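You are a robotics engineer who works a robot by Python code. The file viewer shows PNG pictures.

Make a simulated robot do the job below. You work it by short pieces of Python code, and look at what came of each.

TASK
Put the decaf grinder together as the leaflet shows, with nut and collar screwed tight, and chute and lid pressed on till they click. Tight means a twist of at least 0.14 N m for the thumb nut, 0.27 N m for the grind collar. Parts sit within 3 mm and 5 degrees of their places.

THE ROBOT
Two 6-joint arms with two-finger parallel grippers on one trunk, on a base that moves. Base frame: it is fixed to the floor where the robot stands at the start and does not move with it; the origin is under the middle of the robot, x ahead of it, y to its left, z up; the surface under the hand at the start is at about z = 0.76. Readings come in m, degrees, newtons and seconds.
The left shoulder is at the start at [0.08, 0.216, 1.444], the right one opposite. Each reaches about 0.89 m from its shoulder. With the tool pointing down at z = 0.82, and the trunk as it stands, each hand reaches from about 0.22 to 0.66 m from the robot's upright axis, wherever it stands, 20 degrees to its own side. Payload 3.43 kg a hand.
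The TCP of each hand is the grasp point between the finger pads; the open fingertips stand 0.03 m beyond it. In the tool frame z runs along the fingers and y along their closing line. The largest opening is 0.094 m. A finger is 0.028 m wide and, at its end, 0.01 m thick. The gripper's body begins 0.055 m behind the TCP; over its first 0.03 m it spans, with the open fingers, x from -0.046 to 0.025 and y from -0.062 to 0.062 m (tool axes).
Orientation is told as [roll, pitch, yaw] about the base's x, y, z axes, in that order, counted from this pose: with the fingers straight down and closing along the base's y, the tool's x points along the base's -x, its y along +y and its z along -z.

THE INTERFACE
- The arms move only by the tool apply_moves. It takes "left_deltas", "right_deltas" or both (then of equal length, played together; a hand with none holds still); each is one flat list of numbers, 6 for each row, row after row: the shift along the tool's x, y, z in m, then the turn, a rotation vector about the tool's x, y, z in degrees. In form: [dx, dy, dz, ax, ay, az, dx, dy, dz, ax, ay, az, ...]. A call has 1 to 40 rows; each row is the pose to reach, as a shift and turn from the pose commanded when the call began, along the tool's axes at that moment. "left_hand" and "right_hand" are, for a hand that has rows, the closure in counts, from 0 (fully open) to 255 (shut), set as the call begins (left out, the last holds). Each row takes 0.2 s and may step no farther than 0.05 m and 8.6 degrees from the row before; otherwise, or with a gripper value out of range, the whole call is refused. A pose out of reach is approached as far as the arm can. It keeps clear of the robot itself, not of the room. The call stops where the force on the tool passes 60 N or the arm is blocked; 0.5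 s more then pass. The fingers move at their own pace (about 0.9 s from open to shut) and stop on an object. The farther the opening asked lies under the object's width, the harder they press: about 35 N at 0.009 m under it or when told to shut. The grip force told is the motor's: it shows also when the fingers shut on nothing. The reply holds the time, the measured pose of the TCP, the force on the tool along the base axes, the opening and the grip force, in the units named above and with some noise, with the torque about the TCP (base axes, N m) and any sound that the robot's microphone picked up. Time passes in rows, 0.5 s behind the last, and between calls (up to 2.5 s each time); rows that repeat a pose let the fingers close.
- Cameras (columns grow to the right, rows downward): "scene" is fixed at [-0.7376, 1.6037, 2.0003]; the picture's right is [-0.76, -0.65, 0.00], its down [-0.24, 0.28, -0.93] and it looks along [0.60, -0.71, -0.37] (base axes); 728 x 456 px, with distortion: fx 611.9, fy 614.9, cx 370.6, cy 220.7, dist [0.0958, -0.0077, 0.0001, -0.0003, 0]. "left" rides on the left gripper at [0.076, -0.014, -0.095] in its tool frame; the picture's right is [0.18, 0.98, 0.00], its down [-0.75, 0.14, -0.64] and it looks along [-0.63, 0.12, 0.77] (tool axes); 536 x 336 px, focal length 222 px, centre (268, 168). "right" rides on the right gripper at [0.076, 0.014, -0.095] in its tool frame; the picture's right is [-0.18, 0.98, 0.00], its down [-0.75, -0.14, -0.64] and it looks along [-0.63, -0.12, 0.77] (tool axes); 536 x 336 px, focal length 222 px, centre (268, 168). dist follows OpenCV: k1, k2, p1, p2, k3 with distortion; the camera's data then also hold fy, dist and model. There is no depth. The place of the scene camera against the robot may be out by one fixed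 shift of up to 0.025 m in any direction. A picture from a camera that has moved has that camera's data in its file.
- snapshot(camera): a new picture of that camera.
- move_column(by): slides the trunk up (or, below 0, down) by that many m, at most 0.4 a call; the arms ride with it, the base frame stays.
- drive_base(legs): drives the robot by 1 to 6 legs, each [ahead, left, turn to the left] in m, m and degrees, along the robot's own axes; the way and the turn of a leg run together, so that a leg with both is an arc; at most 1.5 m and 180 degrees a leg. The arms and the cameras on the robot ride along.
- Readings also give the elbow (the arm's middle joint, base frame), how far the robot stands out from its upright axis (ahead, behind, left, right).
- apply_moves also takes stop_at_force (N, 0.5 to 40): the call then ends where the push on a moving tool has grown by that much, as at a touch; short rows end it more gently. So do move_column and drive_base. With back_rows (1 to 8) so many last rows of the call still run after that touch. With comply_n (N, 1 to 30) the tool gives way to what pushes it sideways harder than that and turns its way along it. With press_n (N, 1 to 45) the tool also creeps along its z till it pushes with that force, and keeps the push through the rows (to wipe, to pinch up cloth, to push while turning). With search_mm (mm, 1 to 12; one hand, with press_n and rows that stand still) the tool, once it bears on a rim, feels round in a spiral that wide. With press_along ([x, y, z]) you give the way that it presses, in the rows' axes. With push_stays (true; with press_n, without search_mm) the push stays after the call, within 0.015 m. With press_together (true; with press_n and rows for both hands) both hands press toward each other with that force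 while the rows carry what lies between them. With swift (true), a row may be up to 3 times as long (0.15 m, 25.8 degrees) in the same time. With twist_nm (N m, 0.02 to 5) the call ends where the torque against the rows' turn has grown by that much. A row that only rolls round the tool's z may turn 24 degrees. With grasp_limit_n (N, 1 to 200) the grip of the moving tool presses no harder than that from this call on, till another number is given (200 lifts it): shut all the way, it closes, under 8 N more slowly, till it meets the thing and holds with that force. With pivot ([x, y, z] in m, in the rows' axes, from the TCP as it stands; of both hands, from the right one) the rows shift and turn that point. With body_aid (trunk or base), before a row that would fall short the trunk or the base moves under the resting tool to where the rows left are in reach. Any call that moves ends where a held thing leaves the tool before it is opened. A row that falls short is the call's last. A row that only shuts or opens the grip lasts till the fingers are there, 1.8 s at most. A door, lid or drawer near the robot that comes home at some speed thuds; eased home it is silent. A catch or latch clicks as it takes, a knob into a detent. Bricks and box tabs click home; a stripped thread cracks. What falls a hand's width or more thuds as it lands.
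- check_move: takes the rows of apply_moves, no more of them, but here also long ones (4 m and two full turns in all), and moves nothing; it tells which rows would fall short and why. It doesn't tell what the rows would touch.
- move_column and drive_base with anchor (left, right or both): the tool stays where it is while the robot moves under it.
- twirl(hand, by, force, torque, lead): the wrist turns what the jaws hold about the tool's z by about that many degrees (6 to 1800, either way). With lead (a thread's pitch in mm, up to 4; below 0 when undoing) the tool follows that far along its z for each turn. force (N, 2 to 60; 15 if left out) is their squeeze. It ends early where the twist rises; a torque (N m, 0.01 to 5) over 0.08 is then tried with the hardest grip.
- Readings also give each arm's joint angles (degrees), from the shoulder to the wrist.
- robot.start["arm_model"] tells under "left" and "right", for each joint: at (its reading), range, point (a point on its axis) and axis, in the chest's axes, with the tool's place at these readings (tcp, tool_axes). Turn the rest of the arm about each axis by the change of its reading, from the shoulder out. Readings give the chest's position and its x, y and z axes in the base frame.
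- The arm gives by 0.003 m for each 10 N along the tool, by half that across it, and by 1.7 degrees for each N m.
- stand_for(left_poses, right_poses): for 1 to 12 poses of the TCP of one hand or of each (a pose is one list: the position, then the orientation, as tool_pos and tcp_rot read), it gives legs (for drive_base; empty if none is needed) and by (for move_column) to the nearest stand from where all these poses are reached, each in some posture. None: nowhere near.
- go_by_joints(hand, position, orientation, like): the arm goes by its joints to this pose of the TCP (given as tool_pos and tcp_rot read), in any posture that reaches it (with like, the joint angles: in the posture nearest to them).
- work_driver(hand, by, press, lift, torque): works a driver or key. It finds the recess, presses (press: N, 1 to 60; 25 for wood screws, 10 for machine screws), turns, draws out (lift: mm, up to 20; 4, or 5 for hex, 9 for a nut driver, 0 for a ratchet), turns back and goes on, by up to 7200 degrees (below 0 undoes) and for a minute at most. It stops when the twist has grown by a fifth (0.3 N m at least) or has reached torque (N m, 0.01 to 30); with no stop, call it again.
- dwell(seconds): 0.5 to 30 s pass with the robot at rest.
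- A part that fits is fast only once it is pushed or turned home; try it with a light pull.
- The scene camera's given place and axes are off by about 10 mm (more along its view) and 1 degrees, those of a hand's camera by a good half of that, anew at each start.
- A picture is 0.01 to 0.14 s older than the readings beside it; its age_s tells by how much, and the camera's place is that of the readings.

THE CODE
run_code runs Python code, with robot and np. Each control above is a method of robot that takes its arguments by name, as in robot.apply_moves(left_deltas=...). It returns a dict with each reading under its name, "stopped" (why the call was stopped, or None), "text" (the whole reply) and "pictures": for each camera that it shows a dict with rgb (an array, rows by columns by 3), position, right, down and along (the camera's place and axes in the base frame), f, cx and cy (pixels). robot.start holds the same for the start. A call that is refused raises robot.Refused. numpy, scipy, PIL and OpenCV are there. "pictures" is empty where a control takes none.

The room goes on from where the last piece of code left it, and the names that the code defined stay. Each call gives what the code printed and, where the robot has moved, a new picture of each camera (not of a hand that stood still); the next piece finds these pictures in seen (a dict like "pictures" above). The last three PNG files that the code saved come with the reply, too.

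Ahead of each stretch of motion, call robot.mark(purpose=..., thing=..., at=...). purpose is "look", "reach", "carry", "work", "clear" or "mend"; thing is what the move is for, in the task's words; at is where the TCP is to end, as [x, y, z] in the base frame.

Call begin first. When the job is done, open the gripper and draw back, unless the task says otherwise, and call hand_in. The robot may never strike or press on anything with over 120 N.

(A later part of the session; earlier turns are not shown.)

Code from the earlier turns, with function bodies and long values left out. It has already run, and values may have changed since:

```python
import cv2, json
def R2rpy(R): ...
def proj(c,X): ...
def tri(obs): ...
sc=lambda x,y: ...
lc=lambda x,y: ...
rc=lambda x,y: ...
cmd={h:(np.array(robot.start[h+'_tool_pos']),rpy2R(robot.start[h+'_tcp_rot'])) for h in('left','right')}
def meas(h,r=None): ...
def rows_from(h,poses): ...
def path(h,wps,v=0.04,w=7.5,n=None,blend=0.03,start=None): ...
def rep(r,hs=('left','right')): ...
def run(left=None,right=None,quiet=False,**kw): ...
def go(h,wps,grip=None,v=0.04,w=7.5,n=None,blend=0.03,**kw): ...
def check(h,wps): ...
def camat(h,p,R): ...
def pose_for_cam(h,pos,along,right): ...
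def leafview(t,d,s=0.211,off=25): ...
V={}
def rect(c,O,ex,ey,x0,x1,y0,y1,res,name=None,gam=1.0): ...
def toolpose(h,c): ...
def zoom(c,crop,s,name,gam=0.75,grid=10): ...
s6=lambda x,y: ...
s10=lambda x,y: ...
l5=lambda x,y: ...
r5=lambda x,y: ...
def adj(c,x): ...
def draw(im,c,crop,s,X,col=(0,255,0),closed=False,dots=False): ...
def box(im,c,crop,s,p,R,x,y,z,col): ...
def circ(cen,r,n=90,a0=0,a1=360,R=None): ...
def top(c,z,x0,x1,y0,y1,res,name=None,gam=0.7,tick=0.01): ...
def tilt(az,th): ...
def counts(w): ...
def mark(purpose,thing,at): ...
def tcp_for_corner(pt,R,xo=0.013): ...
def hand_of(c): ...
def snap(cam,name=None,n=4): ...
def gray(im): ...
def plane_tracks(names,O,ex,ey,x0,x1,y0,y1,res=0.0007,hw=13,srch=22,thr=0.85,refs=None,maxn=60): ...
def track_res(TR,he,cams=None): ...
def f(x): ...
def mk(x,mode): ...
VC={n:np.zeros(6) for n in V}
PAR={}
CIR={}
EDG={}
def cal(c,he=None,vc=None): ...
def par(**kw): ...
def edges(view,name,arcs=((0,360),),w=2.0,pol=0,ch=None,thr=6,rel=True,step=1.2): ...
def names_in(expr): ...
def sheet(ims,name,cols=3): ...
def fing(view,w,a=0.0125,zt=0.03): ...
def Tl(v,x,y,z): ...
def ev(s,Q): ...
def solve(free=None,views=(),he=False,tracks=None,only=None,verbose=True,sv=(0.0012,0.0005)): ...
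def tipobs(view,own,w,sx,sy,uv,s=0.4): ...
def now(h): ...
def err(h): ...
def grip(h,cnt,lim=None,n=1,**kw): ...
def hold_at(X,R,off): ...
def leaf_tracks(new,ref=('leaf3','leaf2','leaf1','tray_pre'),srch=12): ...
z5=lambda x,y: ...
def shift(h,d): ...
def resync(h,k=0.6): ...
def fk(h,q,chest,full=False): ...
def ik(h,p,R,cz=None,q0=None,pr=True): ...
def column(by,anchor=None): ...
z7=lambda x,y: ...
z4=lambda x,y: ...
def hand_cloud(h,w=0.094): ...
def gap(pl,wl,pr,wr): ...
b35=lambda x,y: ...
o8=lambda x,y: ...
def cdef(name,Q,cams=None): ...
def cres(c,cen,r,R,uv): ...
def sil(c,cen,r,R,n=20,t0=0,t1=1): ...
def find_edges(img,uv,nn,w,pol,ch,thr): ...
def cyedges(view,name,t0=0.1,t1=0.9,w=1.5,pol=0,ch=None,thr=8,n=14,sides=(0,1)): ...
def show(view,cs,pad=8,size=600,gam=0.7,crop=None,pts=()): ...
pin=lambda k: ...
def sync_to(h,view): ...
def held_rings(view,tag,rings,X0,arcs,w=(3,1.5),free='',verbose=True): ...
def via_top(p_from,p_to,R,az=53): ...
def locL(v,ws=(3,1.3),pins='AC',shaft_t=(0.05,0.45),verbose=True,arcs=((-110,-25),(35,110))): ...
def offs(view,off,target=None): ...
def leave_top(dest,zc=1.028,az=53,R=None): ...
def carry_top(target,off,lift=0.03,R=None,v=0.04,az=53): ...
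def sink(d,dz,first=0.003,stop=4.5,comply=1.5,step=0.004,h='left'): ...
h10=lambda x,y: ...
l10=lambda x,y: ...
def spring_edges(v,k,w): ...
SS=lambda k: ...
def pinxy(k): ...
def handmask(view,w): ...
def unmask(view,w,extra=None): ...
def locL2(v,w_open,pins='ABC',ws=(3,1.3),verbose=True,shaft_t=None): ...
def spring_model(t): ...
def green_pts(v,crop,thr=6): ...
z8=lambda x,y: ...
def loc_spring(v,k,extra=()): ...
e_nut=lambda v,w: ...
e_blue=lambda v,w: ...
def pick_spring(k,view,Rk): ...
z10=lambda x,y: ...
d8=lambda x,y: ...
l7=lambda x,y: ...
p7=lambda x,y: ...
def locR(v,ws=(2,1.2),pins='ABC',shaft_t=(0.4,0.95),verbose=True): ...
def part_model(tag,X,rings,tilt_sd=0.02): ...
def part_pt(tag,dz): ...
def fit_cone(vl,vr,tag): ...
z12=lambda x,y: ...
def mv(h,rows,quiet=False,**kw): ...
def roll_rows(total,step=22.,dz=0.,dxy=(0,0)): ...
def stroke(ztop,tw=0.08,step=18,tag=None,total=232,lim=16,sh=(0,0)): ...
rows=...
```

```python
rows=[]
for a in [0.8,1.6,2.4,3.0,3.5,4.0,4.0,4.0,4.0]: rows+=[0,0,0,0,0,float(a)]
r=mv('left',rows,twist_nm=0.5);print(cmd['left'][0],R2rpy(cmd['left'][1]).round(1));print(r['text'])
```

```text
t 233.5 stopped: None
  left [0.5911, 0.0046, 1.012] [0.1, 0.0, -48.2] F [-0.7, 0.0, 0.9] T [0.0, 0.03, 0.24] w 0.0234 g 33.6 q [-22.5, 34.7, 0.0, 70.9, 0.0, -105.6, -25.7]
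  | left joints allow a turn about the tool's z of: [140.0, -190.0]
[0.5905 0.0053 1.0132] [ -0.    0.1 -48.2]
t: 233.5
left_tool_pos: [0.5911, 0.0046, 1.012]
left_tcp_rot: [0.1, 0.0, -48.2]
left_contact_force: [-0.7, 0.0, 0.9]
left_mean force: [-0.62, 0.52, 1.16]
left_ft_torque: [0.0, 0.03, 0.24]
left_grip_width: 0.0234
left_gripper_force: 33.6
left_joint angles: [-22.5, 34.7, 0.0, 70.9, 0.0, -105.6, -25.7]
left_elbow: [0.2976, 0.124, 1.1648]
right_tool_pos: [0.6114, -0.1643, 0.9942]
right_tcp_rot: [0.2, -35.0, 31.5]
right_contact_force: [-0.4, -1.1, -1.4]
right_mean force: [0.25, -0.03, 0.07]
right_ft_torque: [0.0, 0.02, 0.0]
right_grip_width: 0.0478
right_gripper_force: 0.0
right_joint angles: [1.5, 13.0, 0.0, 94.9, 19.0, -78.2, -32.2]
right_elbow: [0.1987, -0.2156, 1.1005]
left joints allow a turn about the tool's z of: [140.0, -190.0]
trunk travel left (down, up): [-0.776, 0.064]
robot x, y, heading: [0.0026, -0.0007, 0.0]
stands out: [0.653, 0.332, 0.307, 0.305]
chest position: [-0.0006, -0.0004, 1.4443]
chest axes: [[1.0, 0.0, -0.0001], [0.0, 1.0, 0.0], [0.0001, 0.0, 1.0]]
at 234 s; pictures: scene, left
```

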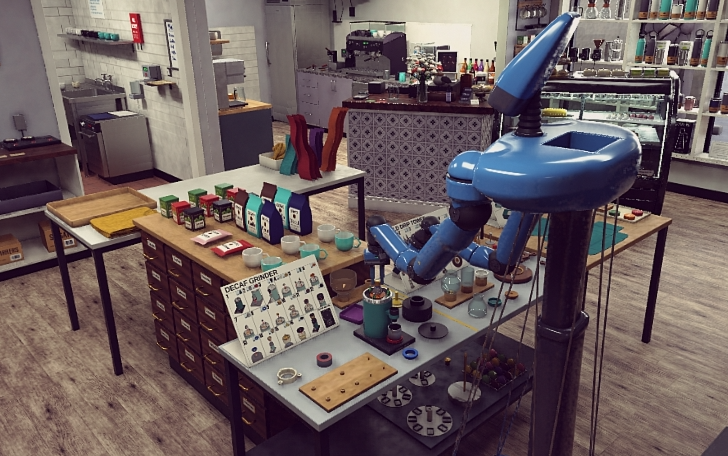

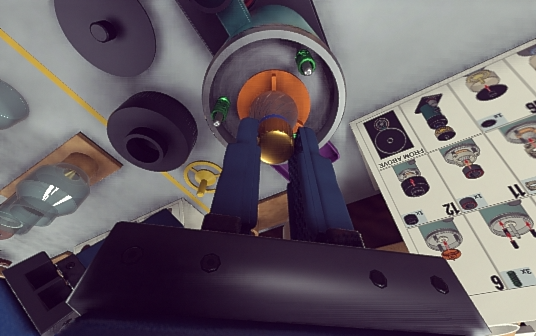

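```python
snap('left','nt_t9')
X=np.array([0.67,0.43,0.77]);ims=[]
for v in V:
    try: c=cal(v)
    except Exception as ex: continue
    if 'rgb' not in c: continue
    dd=(X-c['position'])@c['along']
    if dd<0.03: continue
    u,w=proj(c,X)[0];H,W=c['rgb'].shape[:2]
    if 15<u<W-15 and 12<w<H-12:
        rad=int(c['f']*0.06/dd)+2
        print(v,round(u),round(w),round(dd,3),np.round(c['position'],3))
        if rad>=26 and len(ims)<12:
            x0,y0=max(0,int(u-rad)),max(0,int(w-rad));im=zoom(c,(x0,y0,min(W,x0+2*rad),min(H,y0+2*rad)),max(1,int(200/rad)),None);cv2.putText(im,v,(30,im.shape[0]-6),0,0.45,(0,255,255),1);ims.append(im)
sheet(ims,'a.png',4)
```

```text
scene0 283 375 2.13 [-0.734  1.614  2.01 ]
left0 253 169 0.422 [0.394 0.412 1.09 ]
scene1 283 375 2.13 [-0.734  1.614  2.01 ]
scene3 283 375 2.13 [-0.734  1.614  2.01 ]
scene4 283 375 2.13 [-0.734  1.614  2.01 ]
cup_pre 421 82 0.181 [0.512 0.297 0.873]
ch_hovR 485 29 0.372 [ 0.36  -0.007  0.964]
ch_dnR 491 47 0.364 [ 0.366 -0.003  0.928]
bw_pre 240 234 0.326 [0.505 0.194 0.955]
obs0R 502 73 0.473 [ 0.5   -0.216  1.028]
bw_at 238 279 0.28 [0.507 0.189 0.894]
bw_held 239 279 0.28 [0.507 0.19  0.894]
bw_up 241 256 0.305 [0.507 0.188 0.925]
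bw_hov 315 227 0.585 [ 0.556 -0.067  1.118]
bw_hovR 503 73 0.472 [ 0.501 -0.216  1.028]
bw_h2 316 233 0.568 [ 0.557 -0.066  1.098]
bw_h2R 503 73 0.472 [ 0.501 -0.216  1.028]
bw_h3 317 234 0.566 [ 0.559 -0.067  1.095]
bw_h3R 503 73 0.472 [ 0.501 -0.216  1.028]
bw_h4 317 234 0.566 [ 0.558 -0.066  1.094]
bw_h4R 503 73 0.472 [ 0.501 -0.216  1.028]
bw_h5 320 252 0.531 [ 0.556 -0.067  1.048]
bw_h5R 503 73 0.472 [ 0.501 -0.216  1.028]
ww_pre 137 224 0.278 [0.417 0.295 0.935]
bw_doneR 503 73 0.472 [ 0.501 -0.216  1.028]
ww_held 123 251 0.253 [0.416 0.293 0.9  ]
ww_hov 316 228 0.581 [ 0.558 -0.068  1.113]
ww_hovR 503 73 0.472 [ 0.501 -0.216  1.028]
ww_h2 320 251 0.531 [ 0.558 -0.066  1.048]
ww_h2R 503 73 0.473 [ 0.501 -0.216  1.028]
scene5 283 375 2.13 [-0.734  1.614  2.01 ]
s1_pre 467 230 0.291 [0.42  0.169 0.941]
ww_doneR 503 73 0.473 [ 0.501 -0.216  1.028]
s1_held 488 253 0.266 [0.422 0.165 0.908]
s1_hovR 503 73 0.472 [ 0.501 -0.216  1.028]
s1_dnR 503 73 0.472 [ 0.501 -0.216  1.028]
s2_pre 302 287 0.402 [0.357 0.136 0.937]
s1_doneR 503 73 0.472 [ 0.501 -0.216  1.028]
s2_hov 419 194 0.488 [ 0.57  -0.047  1.107]
s2_hovR 502 73 0.473 [ 0.501 -0.216  1.028]
s2_dn 430 210 0.456 [ 0.569 -0.048  1.064]
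s2_dnR 503 73 0.472 [ 0.501 -0.216  1.028]
s3_pre 280 277 0.37 [0.373 0.194 0.935]
s3_hov 385 201 0.503 [ 0.512 -0.004  1.108]
s3_hovR 503 73 0.472 [ 0.501 -0.217  1.027]
s3_dn 393 217 0.468 [ 0.512 -0.004  1.064]
s3_dnR 503 73 0.472 [ 0.501 -0.216  1.028]
sw_pre 333 206 0.258 [0.457 0.457 0.938]
s3_doneR 503 73 0.472 [ 0.501 -0.216  1.028]
sw_at 342 232 0.234 [0.454 0.453 0.906]
sw_held 343 231 0.235 [0.454 0.453 0.906]
sw_hovR 503 73 0.472 [ 0.501 -0.216  1.028]
sw_h2R 503 73 0.472 [ 0.501 -0.216  1.028]
cn_pre 333 227 0.286 [0.431 0.337 0.94 ]
sw_doneR 503 73 0.472 [ 0.501 -0.216  1.028]
cn_held 342 259 0.254 [0.43  0.336 0.897]
cn_up 340 244 0.267 [0.431 0.334 0.915]
cn_hov 520 116 0.376 [ 0.514 -0.001  1.117]
cn_hovR 503 73 0.472 [ 0.501 -0.216  1.028]
cn_h2R 503 73 0.472 [ 0.501 -0.216  1.028]
cn_h3R 503 73 0.472 [ 0.501 -0.216  1.028]
bl_pre 166 256 0.313 [0.408 0.229 0.927]
cn_doneR 503 73 0.472 [ 0.501 -0.216  1.028]
bl_at 155 276 0.29 [0.406 0.233 0.898]
bl_hov 316 227 0.58 [ 0.559 -0.065  1.114]
bl_hovR 503 73 0.472 [ 0.501 -0.216  1.028]
bl_h2 317 234 0.564 [ 0.559 -0.066  1.091]
bl_h2R 503 73 0.472 [ 0.501 -0.216  1.028]
bl_h3 317 234 0.564 [ 0.558 -0.066  1.091]
bl_rel 316 235 0.564 [ 0.556 -0.066  1.091]
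bl_relR 503 73 0.472 [ 0.501 -0.216  1.028]
nt_pre 231 278 0.372 [0.443 0.118 0.934]
bl_doneR 503 73 0.472 [ 0.501 -0.216  1.028]
nt_at 225 304 0.344 [0.439 0.118 0.896]
nt_hov 316 226 0.583 [ 0.558 -0.066  1.117]
nt_hovR 503 73 0.472 [ 0.501 -0.216  1.028]
scene6 283 375 2.13 [-0.734  1.614  2.01 ]
nt_dn 316 229 0.577 [ 0.557 -0.066  1.109]
nt_dnR 503 73 0.472 [ 0.501 -0.216  1.028]
nt_t1R 502 73 0.473 [ 0.5   -0.216  1.028]
nt_o1 321 231 0.569 [ 0.555 -0.065  1.101]
nt_o1R 503 73 0.472 [ 0.501 -0.216  1.028]
nt_t2R 502 73 0.473 [ 0.5   -0.216  1.029]
nt_o2R 503 73 0.473 [ 0.501 -0.217  1.028]
nt_o2 321 229 0.572 [ 0.556 -0.066  1.104]
nt_t3R 502 73 0.474 [ 0.5   -0.216  1.029]
nt_o3R 503 74 0.473 [ 0.5   -0.218  1.027]
nt_o3 322 229 0.571 [ 0.558 -0.066  1.105]
nt_t4R 502 74 0.474 [ 0.5   -0.218  1.028]
nt_o4R 503 75 0.473 [ 0.501 -0.217  1.027]
nt_o4 321 229 0.572 [ 0.556 -0.067  1.104]
nt_t5R 502 75 0.473 [ 0.5   -0.217  1.027]
nt_o5R 503 75 0.473 [ 0.501 -0.217  1.027]
nt_o5 321 231 0.569 [ 0.556 -0.066  1.101]
nt_t6R 502 74 0.473 [ 0.5   -0.215  1.028]
nt_o6R 504 74 0.471 [ 0.502 -0.217  1.027]
nt_o6 321 231 0.569 [ 0.556 -0.065  1.102]
nt_t7R 504 74 0.471 [ 0.502 -0.217  1.027]
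nt_t8R 504 74 0.471 [ 0.502 -0.217  1.027]
at 234 s; pictures: a.png
```

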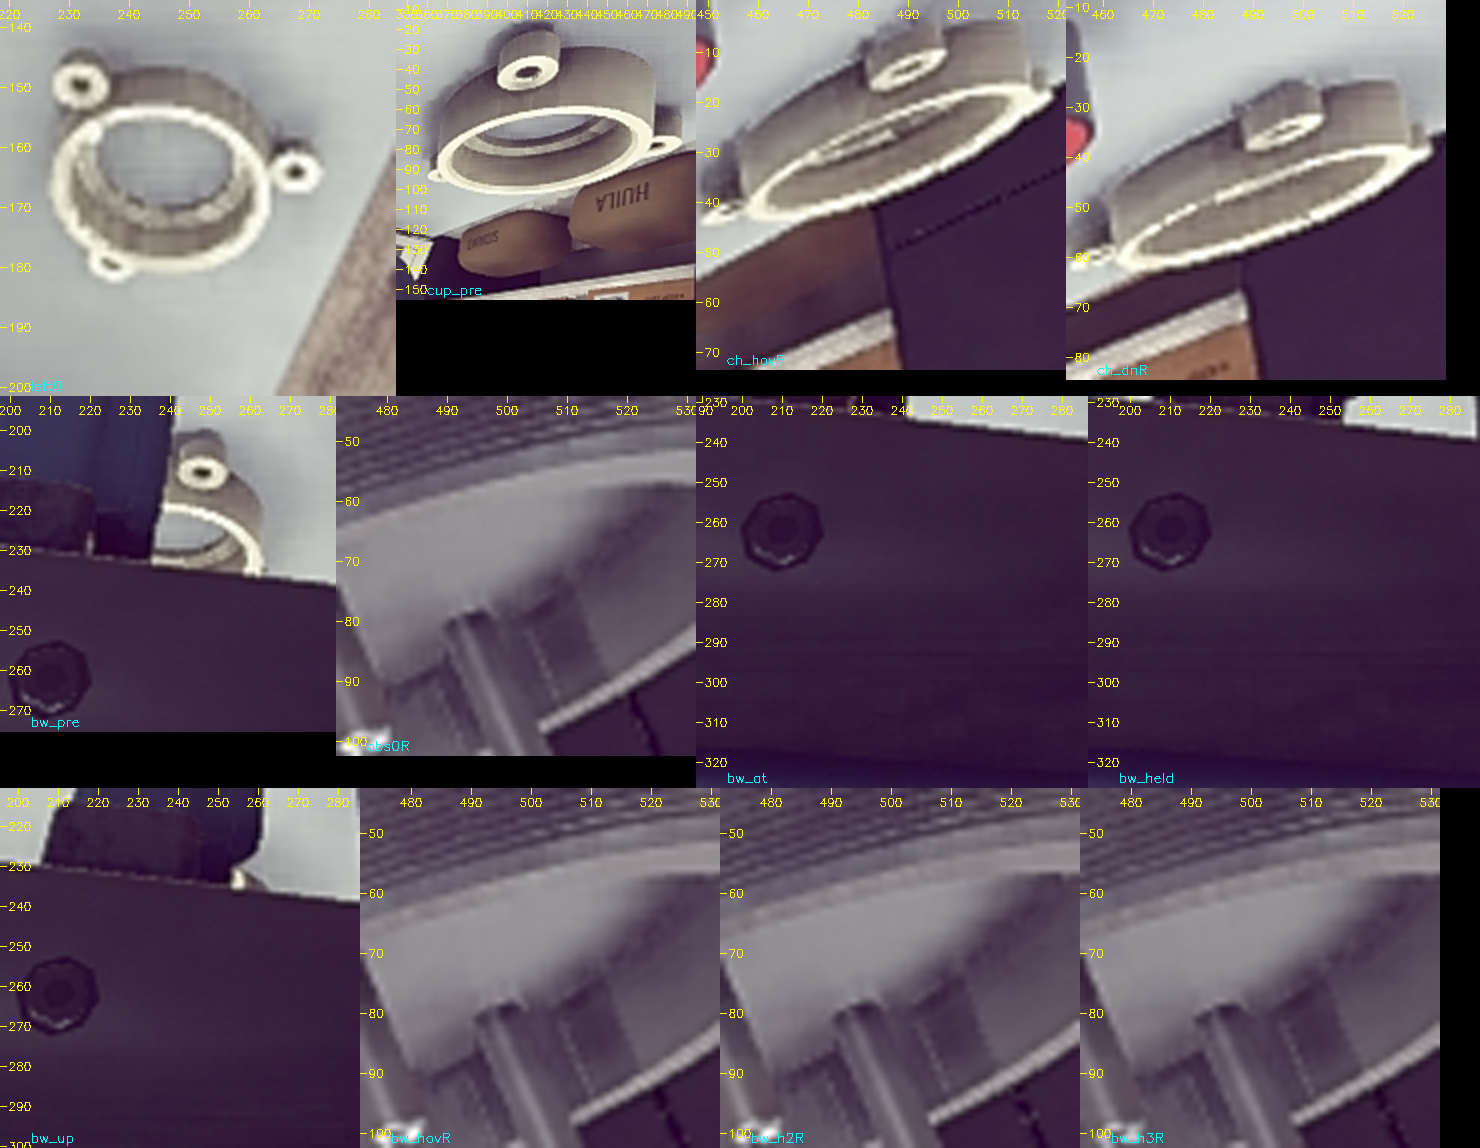

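```python
X=np.array([0.67,0.43,0.77]);ims=[]
for v in['left0','cup_pre','s1_pre','sw_pre','cn_pre','cn_hov']:
    c=cal(v);dd=(X-c['position'])@c['along'];u,w=proj(c,X)[0];rad=int(c['f']*0.065/dd)+4
    x0,y0=max(0,int(u-rad)),max(0,int(w-rad));im=zoom(c,(x0,y0,min(536,x0+2*rad),min(336,y0+2*rad)),max(1,int(290/rad)),None,1.0);cv2.putText(im,v,(30,im.shape[0]-6),0,0.45,(0,255,255),1);ims.append(im)
sheet(ims,'a.png',3)
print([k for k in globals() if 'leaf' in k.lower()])
```

```text
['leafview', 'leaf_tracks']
at 234 s; pictures: a.png
```

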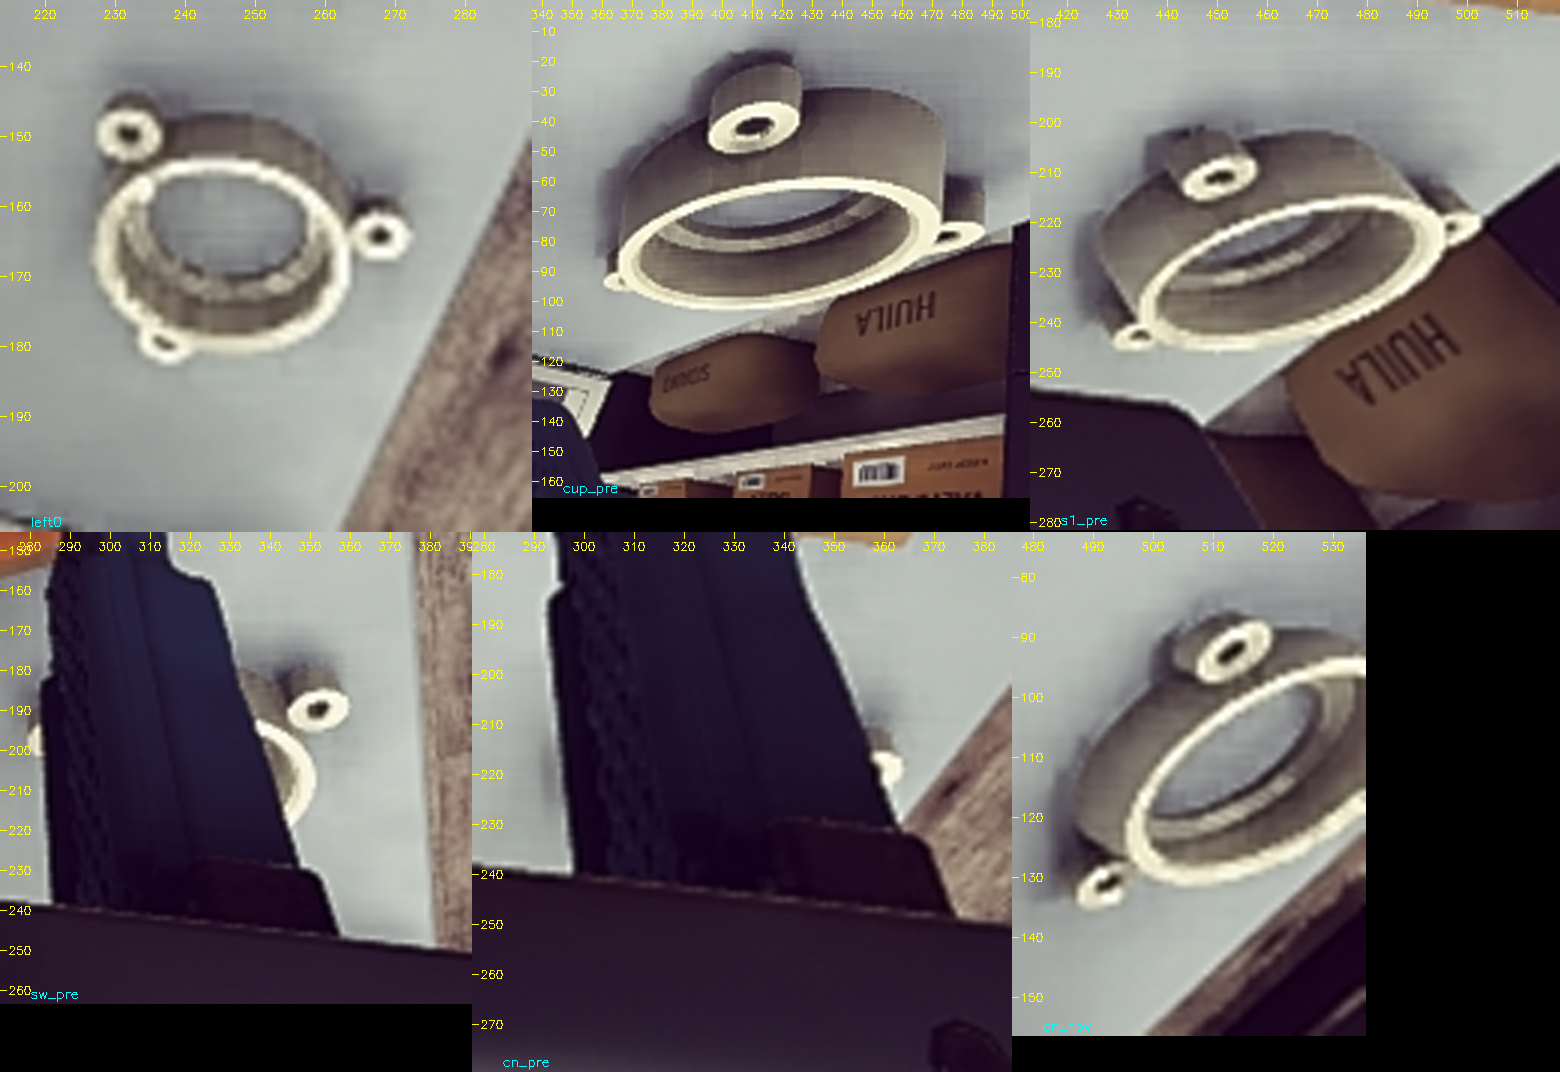

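```python
H1=tri([(cal('left0'),232,149.7),(cal('cup_pre'),410.3,41.7),(cal('s1_pre'),450.4,211),(cal('cn_hov'),513,92)])
H2=tri([(cal('left0'),268,164.2),(cal('cup_pre'),474,78),(cal('s1_pre'),496.5,221),(cal('sw_pre'),352,189.7)])
H3=tri([(cal('left0'),237.5,179.7),(cal('s1_pre'),434.3,242.6),(cal('cn_hov'),492.3,131.2)])
print(H1,H2,H3)
Hc=(H1[0]+H2[0]+H3[0])/3
print(Hc,[(round(np.hypot(*(h[0]-Hc)[:2]),4),round(np.degrees(np.arctan2(*(h[0]-Hc)[1::-1])),1)) for h in(H1,H2,H3)])
print(CIR['cy_pA'],PAR['zB'],[k for k in PAR if k[0] in 'zk'])
```

```text
(array([0.6313, 0.3878, 0.7706]), [0.0004, 0.0006, 0.0005, 0.0002]) (array([0.6514, 0.4562, 0.7709]), [0.0007, 0.0007, 0.0012, 0.0007]) (array([0.7019, 0.4038, 0.7704]), [0.0009, 0.0011, 0.0009])
[0.6615 0.4159 0.7706] [(np.float64(0.0413), np.float64(-137.0)), (np.float64(0.0415), np.float64(104.1)), (np.float64(0.0421), np.float64(-16.7))]
('Gx+Gpr*np.cos(Gpa+0.000000),Gy+Gpr*np.sin(Gpa+0.000000),Gf,Gpd,Gpz',) 0.7715216890270488 ['zT', 'kx', 'ky', 'kz', 'kr', 'zB']
at 234 s; pictures: none, as the robot has not moved
```

```python
par(Cx=0.6615,Cy=0.4159,Ca=(np.radians(-16.6),0.1),Cz=0.781,Co=0.033,Ci=0.0285,Cl=0.771,Clr=0.008,Ch=0.003,Cp=(0.0409,0.0002),Cg=0.764,Cgr=0.024)
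CIR['C_o']=('Cx,Cy,Cz,Co',);CIR['C_i']=('Cx,Cy,Cz,Ci',);CIR['C_b']=('Cx,Cy,zT,Co',);CIR['C_g']=('Cx,Cy,Cg,Cgr',);CIR['C_g2']=('Cx,Cy,Cg,Ci',)
for k in range(3):
    xy='Cx+Cp*np.cos(Ca+%f),Cy+Cp*np.sin(Ca+%f)'%(k*2*np.pi/3,k*2*np.pi/3)
    CIR['C_l%d'%k]=(xy+',Cl,Clr',);CIR['C_h%d'%k]=(xy+',Cl,Ch',);CIR['C_lb%d'%k]=(xy+',zT,Clr',)
CN=['C_o','C_i','C_b','C_g']+['C_l%d'%k for k in range(3)]+['C_h%d'%k for k in range(3)]
print(PAR['zT'])
vs=['left0','cup_pre','s1_pre','cn_hov']
sheet([show(v,CN,size=700,gam=1.0) for v in vs],'a.png',2)
```

```text
0.759954020258867
at 234 s; pictures: a.png
```

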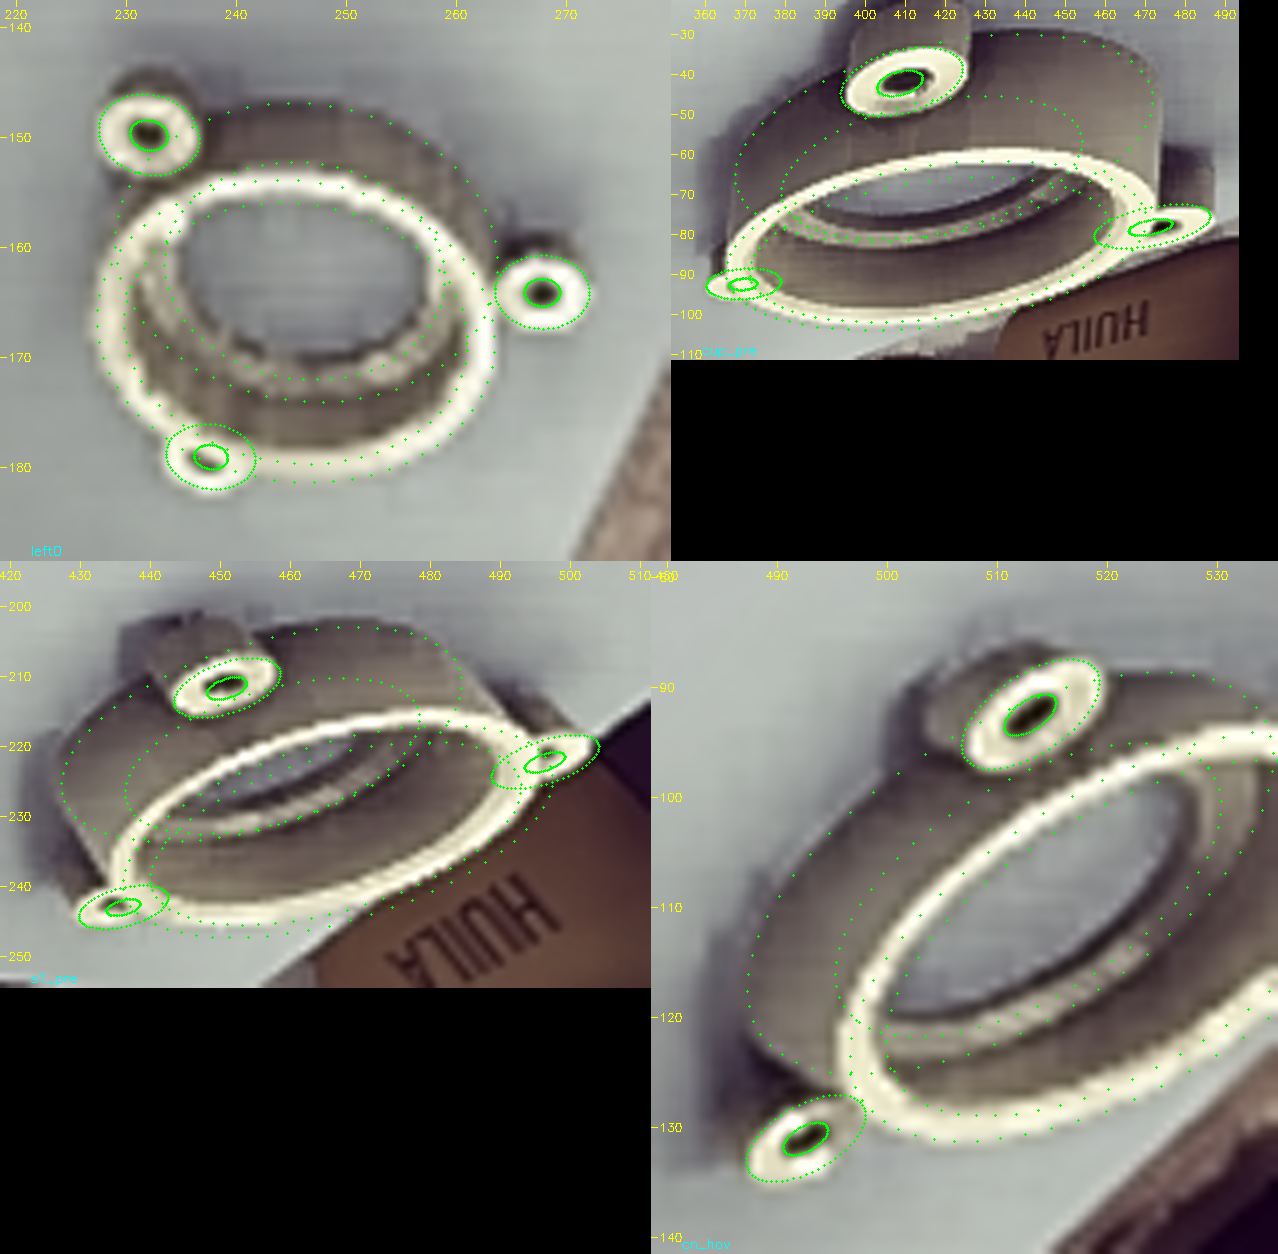

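```python
def c_edges(v,w,lugs=(0,1,2),near=()):
    edges(v,'C_o',[(-75,75)],w,-1,thr=15);edges(v,'C_i',[(0,360)],w,1*-1*-1,thr=15)
for w in(1.8,1.2):
    for v in vs:
        edges(v,'C_o',[(-80,80)],w,-1,thr=15);edges(v,'C_i',[(0,360)],w,1,thr=15)
        for k in range(3):
            cen=cdef('C_l%d'%k,PAR)[0];c=cal(v)
            if np.dot((cen-np.array([PAR['Cx'],PAR['Cy'],0]))[:2],(c['position']-cen)[:2])/0.041/np.linalg.norm((c['position']-cen)[:2])>-0.3:
                edges(v,'C_l%d'%k,[(0,360)],w,-1,thr=15);edges(v,'C_h%d'%k,[(0,360)],min(w,1.2),1,thr=15,step=0.8)
    solve(['Cx','Cy','Ca','Cz','Co','Ci','Cl','Clr','Ch','Cp'],views=vs,verbose=w<1.5)
print(np.degrees(PAR['Ca']))
sheet([show(v,CN,size=700,gam=1.0) for v in vs],'a.png',2)
```

```text
Cx=661.7(0.2)  Cy=415.8(0.1)  Ca=-296.2(1.5)  Cz=779.3(0.2)  Co=33.9(0.1)  Ci=28.5(0.1)  Cl=770.4(0.2)  Clr=7.9(0.0)  Ch=2.8(0.0)  Cp=41.1(0.1)
rms px: left0/nt_t:0.73 s1_pre/s1_t:1.19 s1_pre/s3_t:0.78 s1_pre/s3_b:0.52 cup_pre/C_o:0.87 cup_pre/C_i:0.63 cup_pre/C_h2:0.58 s1_pre/C_i:0.68 cn_hov/C_i:0.56
-16.972986257014448
at 234 s; pictures: a.png
```

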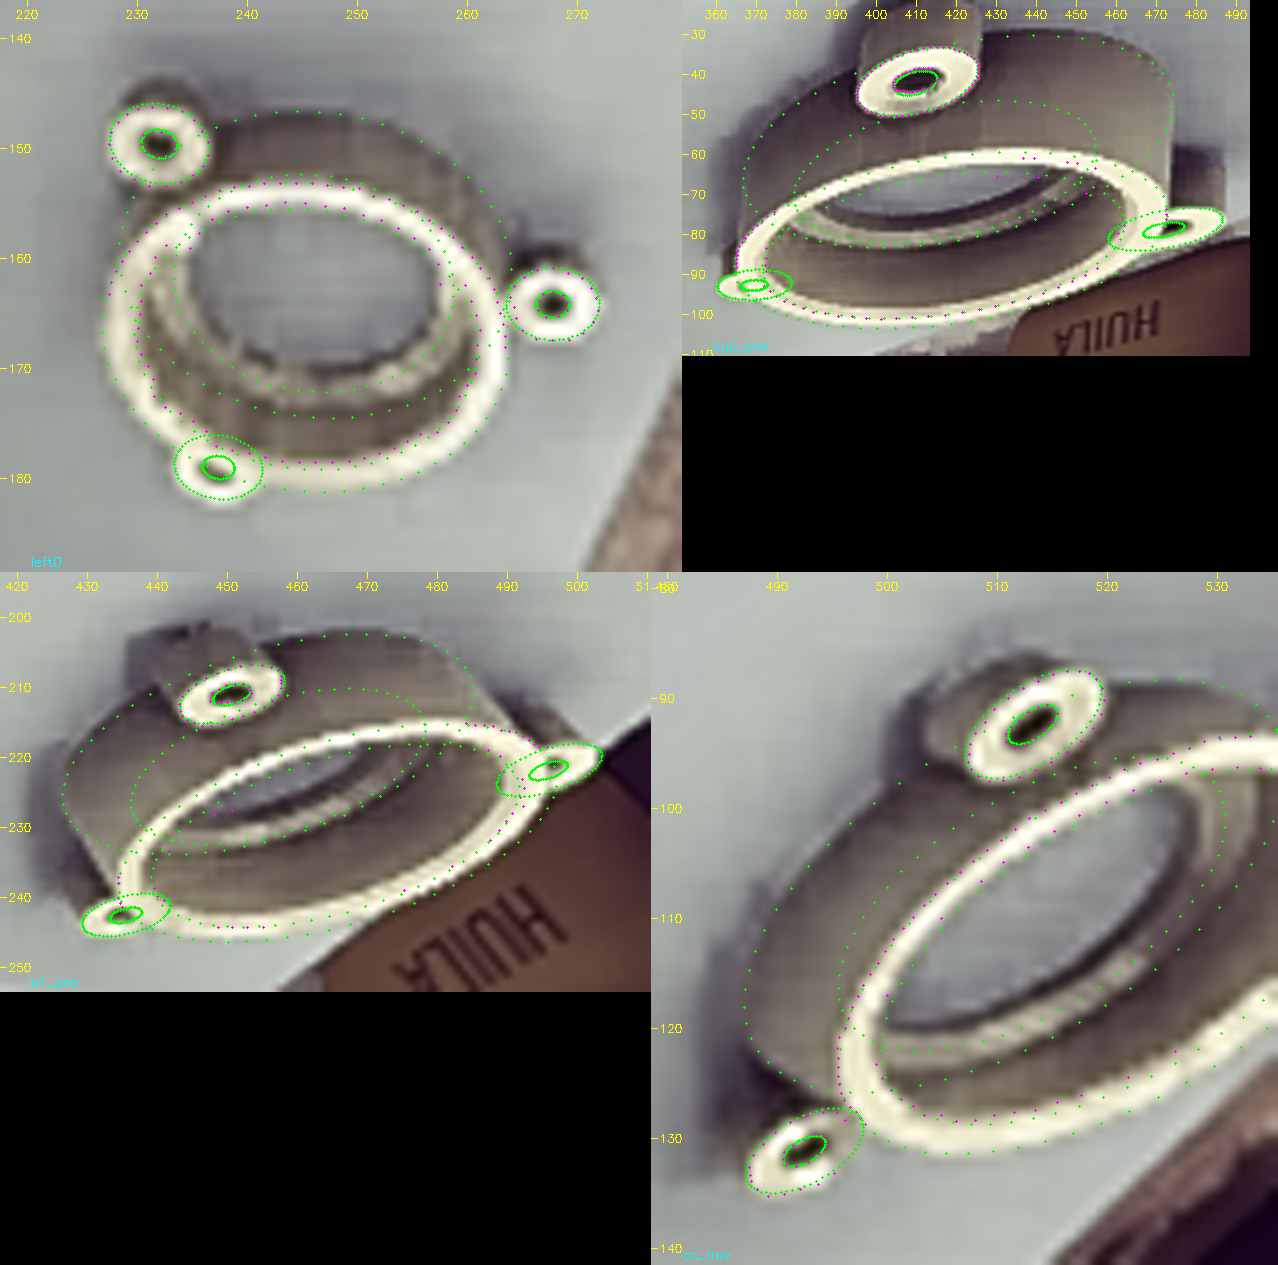

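```python
Cc=np.array([PAR['Cx'],PAR['Cy'],0.]);Gc=np.array([PAR['Gx'],PAR['Gy'],0.])
q0=[20,60,0,30,0,-60,20]
for th in(0,10,15,20,25,30):
    R=tilt(43,th);p=Cc+[0,0,0.7705]-R@[0,0,0.03]
    print('tilt',th);ik('left',p,R,q0=q0)
    R2=tilt(52.3,th);p2=Gc+[0,0,0.951+0.0105]-R2@[0,0,0.03];ik('left',p2+[0,0,0.045],R2,q0=[-22,34,0,70,0,-105,73]);print('  gap',gap((p2,R2),0.08,now('right'),0.048),gap((p2+[0,0,0.03],R2),0.07,now('right'),0.048))
```

```text
tilt 0
left [0.662 0.416 0.8  ] cz 1.4443 q [ 19.  47.  12.   0. -48.  24.] miss 54.1 elbow [0.35 0.31 1.22]
left [0.591 0.006 1.036] cz 1.4443 q [ -22.   36.   74.    0. -109.   75.] miss 0.0 elbow [0.3  0.12 1.17]
  gap 0.03597392091972811 0.04413500150515721
tilt 10
left [0.658 0.412 0.8  ] cz 1.4443 q [ 18.  45.  12.  -6. -42.  29.] miss 35.3 elbow [0.35 0.3  1.22]
left [0.588 0.002 1.036] cz 1.4443 q [ -26.   34.   76.  -10. -108.   75.] miss 0.0 elbow [0.29 0.11 1.16]
  gap 0.026210148827769585 0.02849926180586555
tilt 15
left [0.656 0.41  0.799] cz 1.4443 q [ 17.  44.  12.  -9. -39.  32.] miss 27.1 elbow [0.35 0.3  1.21]
left [ 0.586 -0.     1.035] cz 1.4443 q [ -29.   33.   77.  -15. -107.   76.] miss 0.0 elbow [0.28 0.11 1.16]
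  gap 0.022085586237520154 0.023428689130669384
tilt 20
left [0.654 0.409 0.799] cz 1.4443 q [ 16.  43.  12. -14. -36.  37.] miss 19.8 elbow [0.35 0.29 1.21]
left [ 0.585 -0.002  1.035] cz 1.4443 q [ -31.   32.   77.  -21. -106.   77.] miss 0.0 elbow [0.27 0.1  1.16]
  gap 0.01875115924790618 0.019751640635194745
tilt 25
left [0.652 0.407 0.798] cz 1.4443 q [ 15.  42.  12. -20. -32.  43.] miss 13.8 elbow [0.34 0.29 1.2 ]
left [ 0.583 -0.004  1.034] cz 1.4443 q [ -33.   32.   76.  -26. -104.   78.] miss 0.0 elbow [0.27 0.1  1.16]
  gap 0.015049490818698663 0.015665756159094216
tilt 30
left [0.651 0.406 0.796] cz 1.4443 q [ 14.  41.  12. -29. -29.  51.] miss 9.2 elbow [0.34 0.28 1.2 ]
left [ 0.582 -0.006  1.032] cz 1.4443 q [ -35.   31.   76.  -31. -103.   79.] miss 0.0 elbow [0.26 0.09 1.15]
  gap 0.013432202112369273 0.012960902845535154
at 234 s; pictures: none, as the robot has not moved
```

```python
th=18
Rg=tilt(43,th);ca=np.array([np.cos(np.radians(43)),np.sin(np.radians(43)),0])
pg=Cc-0.002*ca+[0,0,0.7692]-Rg@[0,0,0.03]
offC=Rg.T@(Cc+[0,0,0.76]-pg);print('pg',pg,'off',offC)
Rp=tilt(-67.7,th)
for cz in(1.394,1.384,1.374):
    ik('left',pg,Rg,cz,q0=q0)
    for dz in(0.0,0.048,0.06):
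        p2=hold_at(Gc+[0,0,0.951+dz],Rp,offC)[0];ik('left',p2,Rp,cz,q0=[-22,34,0,70,0,-105,-40])
c=dict(cal('nt_t8R'))
for dz in(0,-0.05,-0.06):
    c2=dict(c);c2['position']=c['position']+[0,0,dz]
    print(dz,proj(c2,np.array([[*pinxy(k)[:2],0.9617] for k in range(3)]+[[Gc[0],Gc[1],1.0]])).round())
print(gap((p2,Rp),0.07,now('right'),0.048))
```

```text
pg [0.6535 0.4081 0.7977] off [ 0.0009 -0.      0.0394]
left [0.653 0.408 0.798] cz 1.394 q [ 16.  42.  26. -10. -52.  33.] miss 0.0 elbow [0.34 0.29 1.15]
left [0.587 0.016 0.989] cz 1.394 q [ -16.   27.   87.   14. -102.  -47.] miss 0.0 elbow [0.27 0.16 1.09]
left [0.587 0.016 1.037] cz 1.394 q [ -16.   30.   91.   15. -109.  -45.] miss 0.0 elbow [0.28 0.16 1.1 ]
left [0.587 0.016 1.049] cz 1.394 q [ -16.   31.   92.   15. -111.  -45.] miss 0.0 elbow [0.29 0.16 1.1 ]
left [0.653 0.408 0.798] cz 1.384 q [ 16.  39.  32. -10. -56.  32.] miss 0.0 elbow [0.33 0.29 1.13]
left [0.587 0.016 0.989] cz 1.384 q [ -16.   28.   88.   14. -104.  -47.] miss 0.0 elbow [0.27 0.16 1.08]
left [0.587 0.016 1.037] cz 1.384 q [ -16.   31.   92.   15. -111.  -45.] miss 0.0 elbow [0.29 0.16 1.09]
left [0.587 0.016 1.049] cz 1.384 q [ -16.   31.   93.   15. -112.  -44.] miss 0.0 elbow [0.29 0.15 1.09]
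left [0.653 0.408 0.798] cz 1.374 q [ 16.  38.  37.  -9. -59.  31.] miss 0.0 elbow [0.32 0.28 1.11]
left [0.587 0.016 0.989] cz 1.374 q [ -16.   28.   89.   15. -105.  -46.] miss 0.0 elbow [0.28 0.16 1.07]
left [0.587 0.016 1.037] cz 1.374 q [ -16.   31.   93.   15. -112.  -44.] miss 0.0 elbow [0.29 0.15 1.08]
left [0.587 0.016 1.049] cz 1.374 q [ -16.   32.   94.   15. -114.  -44.] miss 0.0 elbow [0.3  0.15 1.09]
0 [[414. 141.]
 [512. 117.]
 [481. 101.]
 [481. 166.]]
-0.05 [[429. 191.]
 [537. 175.]
 [510. 173.]
 [506. 232.]]
-0.06 [[432. 202.]
 [543. 188.]
 [516. 189.]
 [511. 247.]]
0.10757950450074157
at 234 s; pictures: none, as the robot has not moved
```

```python
mark('clear','thumb nut',[0.591,0.005,1.035])
mv('left',[0]*6,left_hand=counts(0.036),quiet=True)
p0,Rc=cmd['left'];Rc=tilt(R2rpy(Rc)[2],0)
pre=pg+[0,0,0.085]
mark('reach','carrier',pg)
wp=[(p0+[0,0,0.022],Rc),(np.array([0.595,0.085,1.034]),tilt(-30,5)),(np.array([0.625,0.27,0.97]),tilt(15,14)),(pre,Rg)]
ik('left',pre,Rg,q0=q0)
go('left',wp,grip=counts(0.082),v=0.04,blend=0.015)
column(-0.05,'right')
snap('left','ca_pre');snap('right','nt_doneR')
sheet([show('ca_pre',CN,size=700,gam=1.0,pad=20),zoom(V['nt_doneR'],(400,80,536,190),5,None)],'a.png',2)
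```

```text
left [0.653 0.408 0.883] cz 1.4443 q [ 16.  36.  43.  -9. -63.  30.] miss 0.0 elbow [0.31 0.28 1.17]
t 237.9 stopped: None
  left [0.6542, 0.4068, 0.8825] [-0.3, -18.3, 43.1] F [-0.5, 0.2, 0.2] T [-0.02, -0.01, 0.03] w 0.0817 g 0.1 q [15.7, 35.5, 0.0, 44.1, -9.1, -63.4, 30.3]
  | left joints allow a turn about the tool's z of: [200.0, -140.0]
t 239.2 stopped: None
  left [0.6539, 0.4062, 0.8327] [-0.1, -18.3, 43.1] F [-0.6, 0.7, -0.2] T [0.01, -0.01, -0.02] w 0.0817 g 0.0 q [15.6, 35.6, 0.0, 43.9, -9.1, -63.3, 30.3]
  right [0.6115, -0.1632, 0.9944] [0.2, -35.0, 31.5] F [-0.8, 0.0, 1.3] T [0.0, 0.02, 0.02] w 0.0478 g 0.0 q [1.5, 15.2, 0.0, 101.3, 18.6, -86.3, -29.4]
  chest [0.0005, -0.0005, 1.3938]
  moved left [  0.    0.3 -49.9]
  moved right [ 0.2 -0.   2. ]
at 239 s; pictures: scene, left, a.png
```

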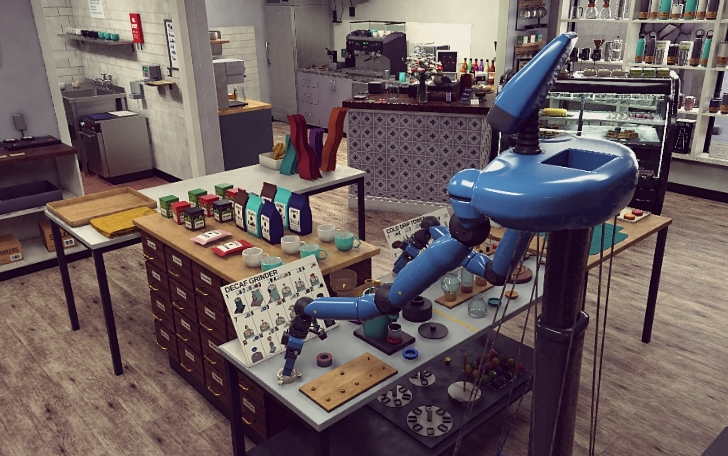

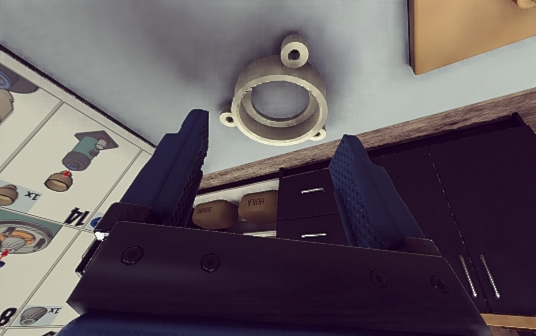

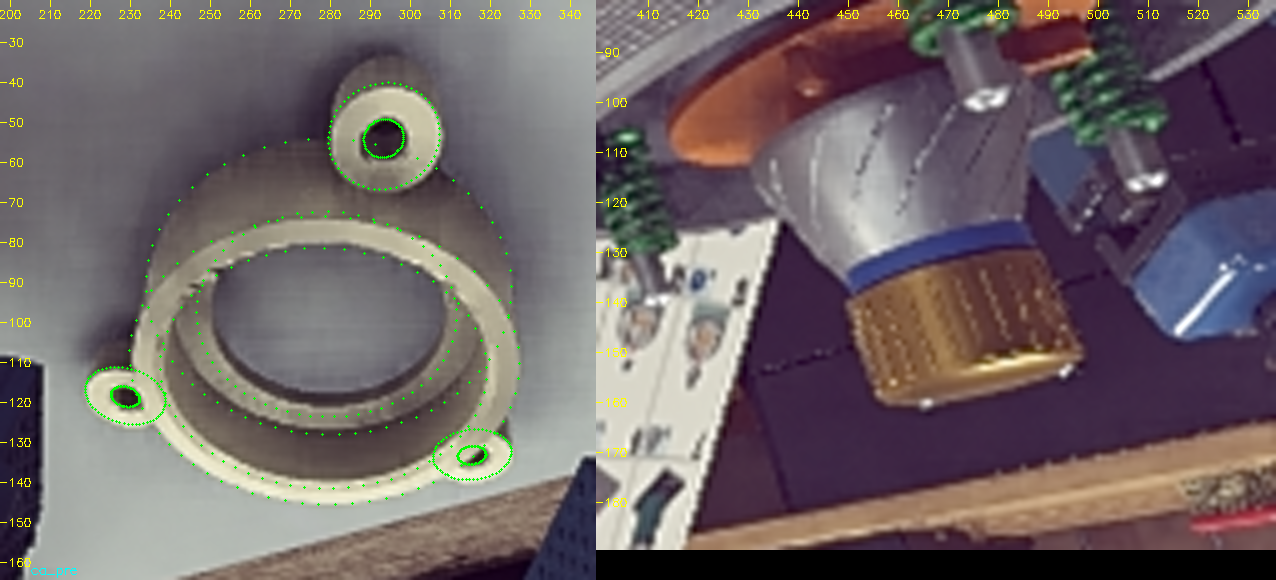

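```python
v='ca_pre'
EDG_old={k:EDG.pop(k) for k in list(EDG) if k[1] in('C_o','C_i') and k[0] in('cup_pre','s1_pre','cn_hov','left0')}
par(Cg=0.763,Cgr=0.0225,Cz=PAR['Cz'],Co=0.0332,Ci=0.0278)
for w in(2,1.2):
    edges(v,'C_o',[(-100,-20),(20,100),(140,220)],w,0,thr=12);edges(v,'C_i',[(-60,60),(100,260)],w,0,thr=12)
    edges(v,'C_b',[(-60,-18),(18,60)],w,0,thr=8)
    edges(v,'C_g',[(110,250)],w,1,thr=12);edges(v,'C_g2',[(110,250)],w,-1,thr=12)
    edges(v,'C_l2',[(0,360)],w,0,thr=12);edges(v,'C_h2',[(-100,100)],w,1,thr=12,step=.8)
    edges(v,'C_h0',[(0,360)],1.2,1,thr=12,step=.8)
    solve(['Cx','Cy','Ca','Cz','Co','Ci','Cl','Clr','Ch','Cp','Cg','Cgr'],views=[v,'left0','cup_pre','s1_pre','cn_hov'],verbose=w<1.5)
print(np.degrees(PAR['Ca']),VC[v])
sheet([show('ca_pre',CN+['C_g2'],size=1100,gam=1.0,pad=10)],'a.png',2)
```

```text
Cx=661.7(0.2)  Cy=415.6(0.1)  Ca=-295.5(1.4)  Cz=778.8(0.1)  Co=33.6(0.1)  Ci=27.6(0.1)  Cl=770.8(0.1)  Clr=7.9(0.0)  Ch=3.1(0.0)  Cp=41.0(0.1)  Cg=764.1(0.2)  Cgr=21.1(0.1)
rms px: left0/nt_t:0.74 s1_pre/s1_t:1.20 s1_pre/s3_t:0.85
-16.93198133032863 [ 0.0007 -0.0007  0.0002  0.0001 -0.0005 -0.0002]
at 239 s; pictures: a.png
```

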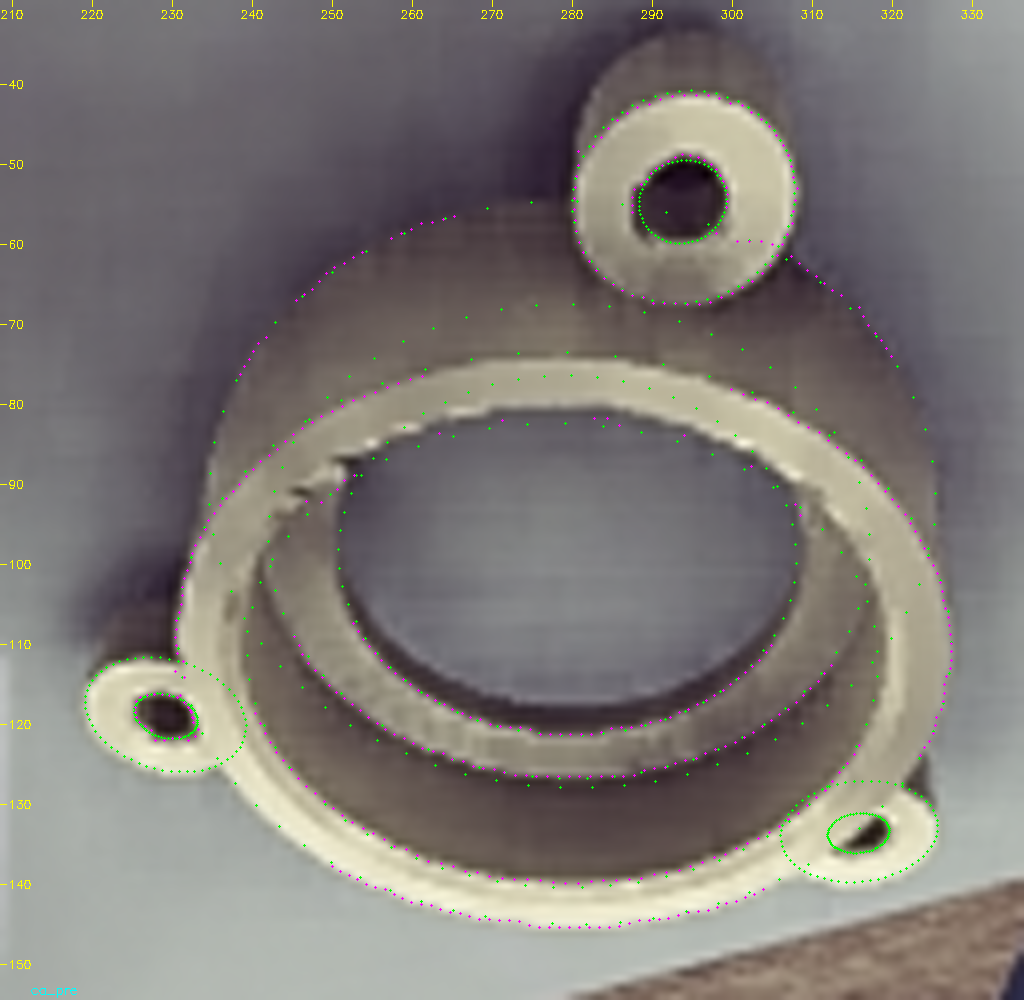

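```python
Cc=np.array([PAR['Cx'],PAR['Cy'],0.])
pg=Cc-0.002*ca+[0,0,0.7692]-Rg@[0,0,0.03]
sync_to('left','ca_pre');print(cmd['left'][0],R2rpy(cmd['left'][1]),pg)
go('left',[(pg,Rg)],v=0.015,stop_at_force=6)
err('left')
r=grip('left',255,30)
snap('left','ca_held')
sheet([show('ca_held',CN,size=900,gam=1.0,pad=25)],'a.png',2)
```

```text
[0.6551 0.4061 0.8317] [ -0.139  -18.209   43.0346] [0.6534 0.4079 0.7977]
t 241.0 stopped: None
  left [0.6533, 0.4093, 0.7985] [-0.2, -17.8, 43.0] F [0.1, 0.6, 0.5] T [0.02, 0.01, 0.01] w 0.0817 g 0.1 q [15.9, 41.1, 0.0, 27.0, -9.9, -52.5, 32.0]
  | left joints allow a turn about the tool's z of: [200.0, -140.0]
  now left [0.654  0.4084 0.7978] [ -0.25 -17.83  43.04] now-cmd mm [0.5 0.4 0. ] [-0.29 -0.04 -0.03]
t 242.3 stopped: None
  left [0.6517, 0.4064, 0.7975] [-0.1, -17.8, 43.0] F [0.1, 0.4, -0.1] T [0.0, 0.02, -0.01] w 0.0651 g 26.9 q [15.9, 41.0, 0.0, 27.2, -10.0, -52.6, 32.1]
  | left joints allow a turn about the tool's z of: [200.0, -140.0]
at 242 s; pictures: scene, left, a.png
```

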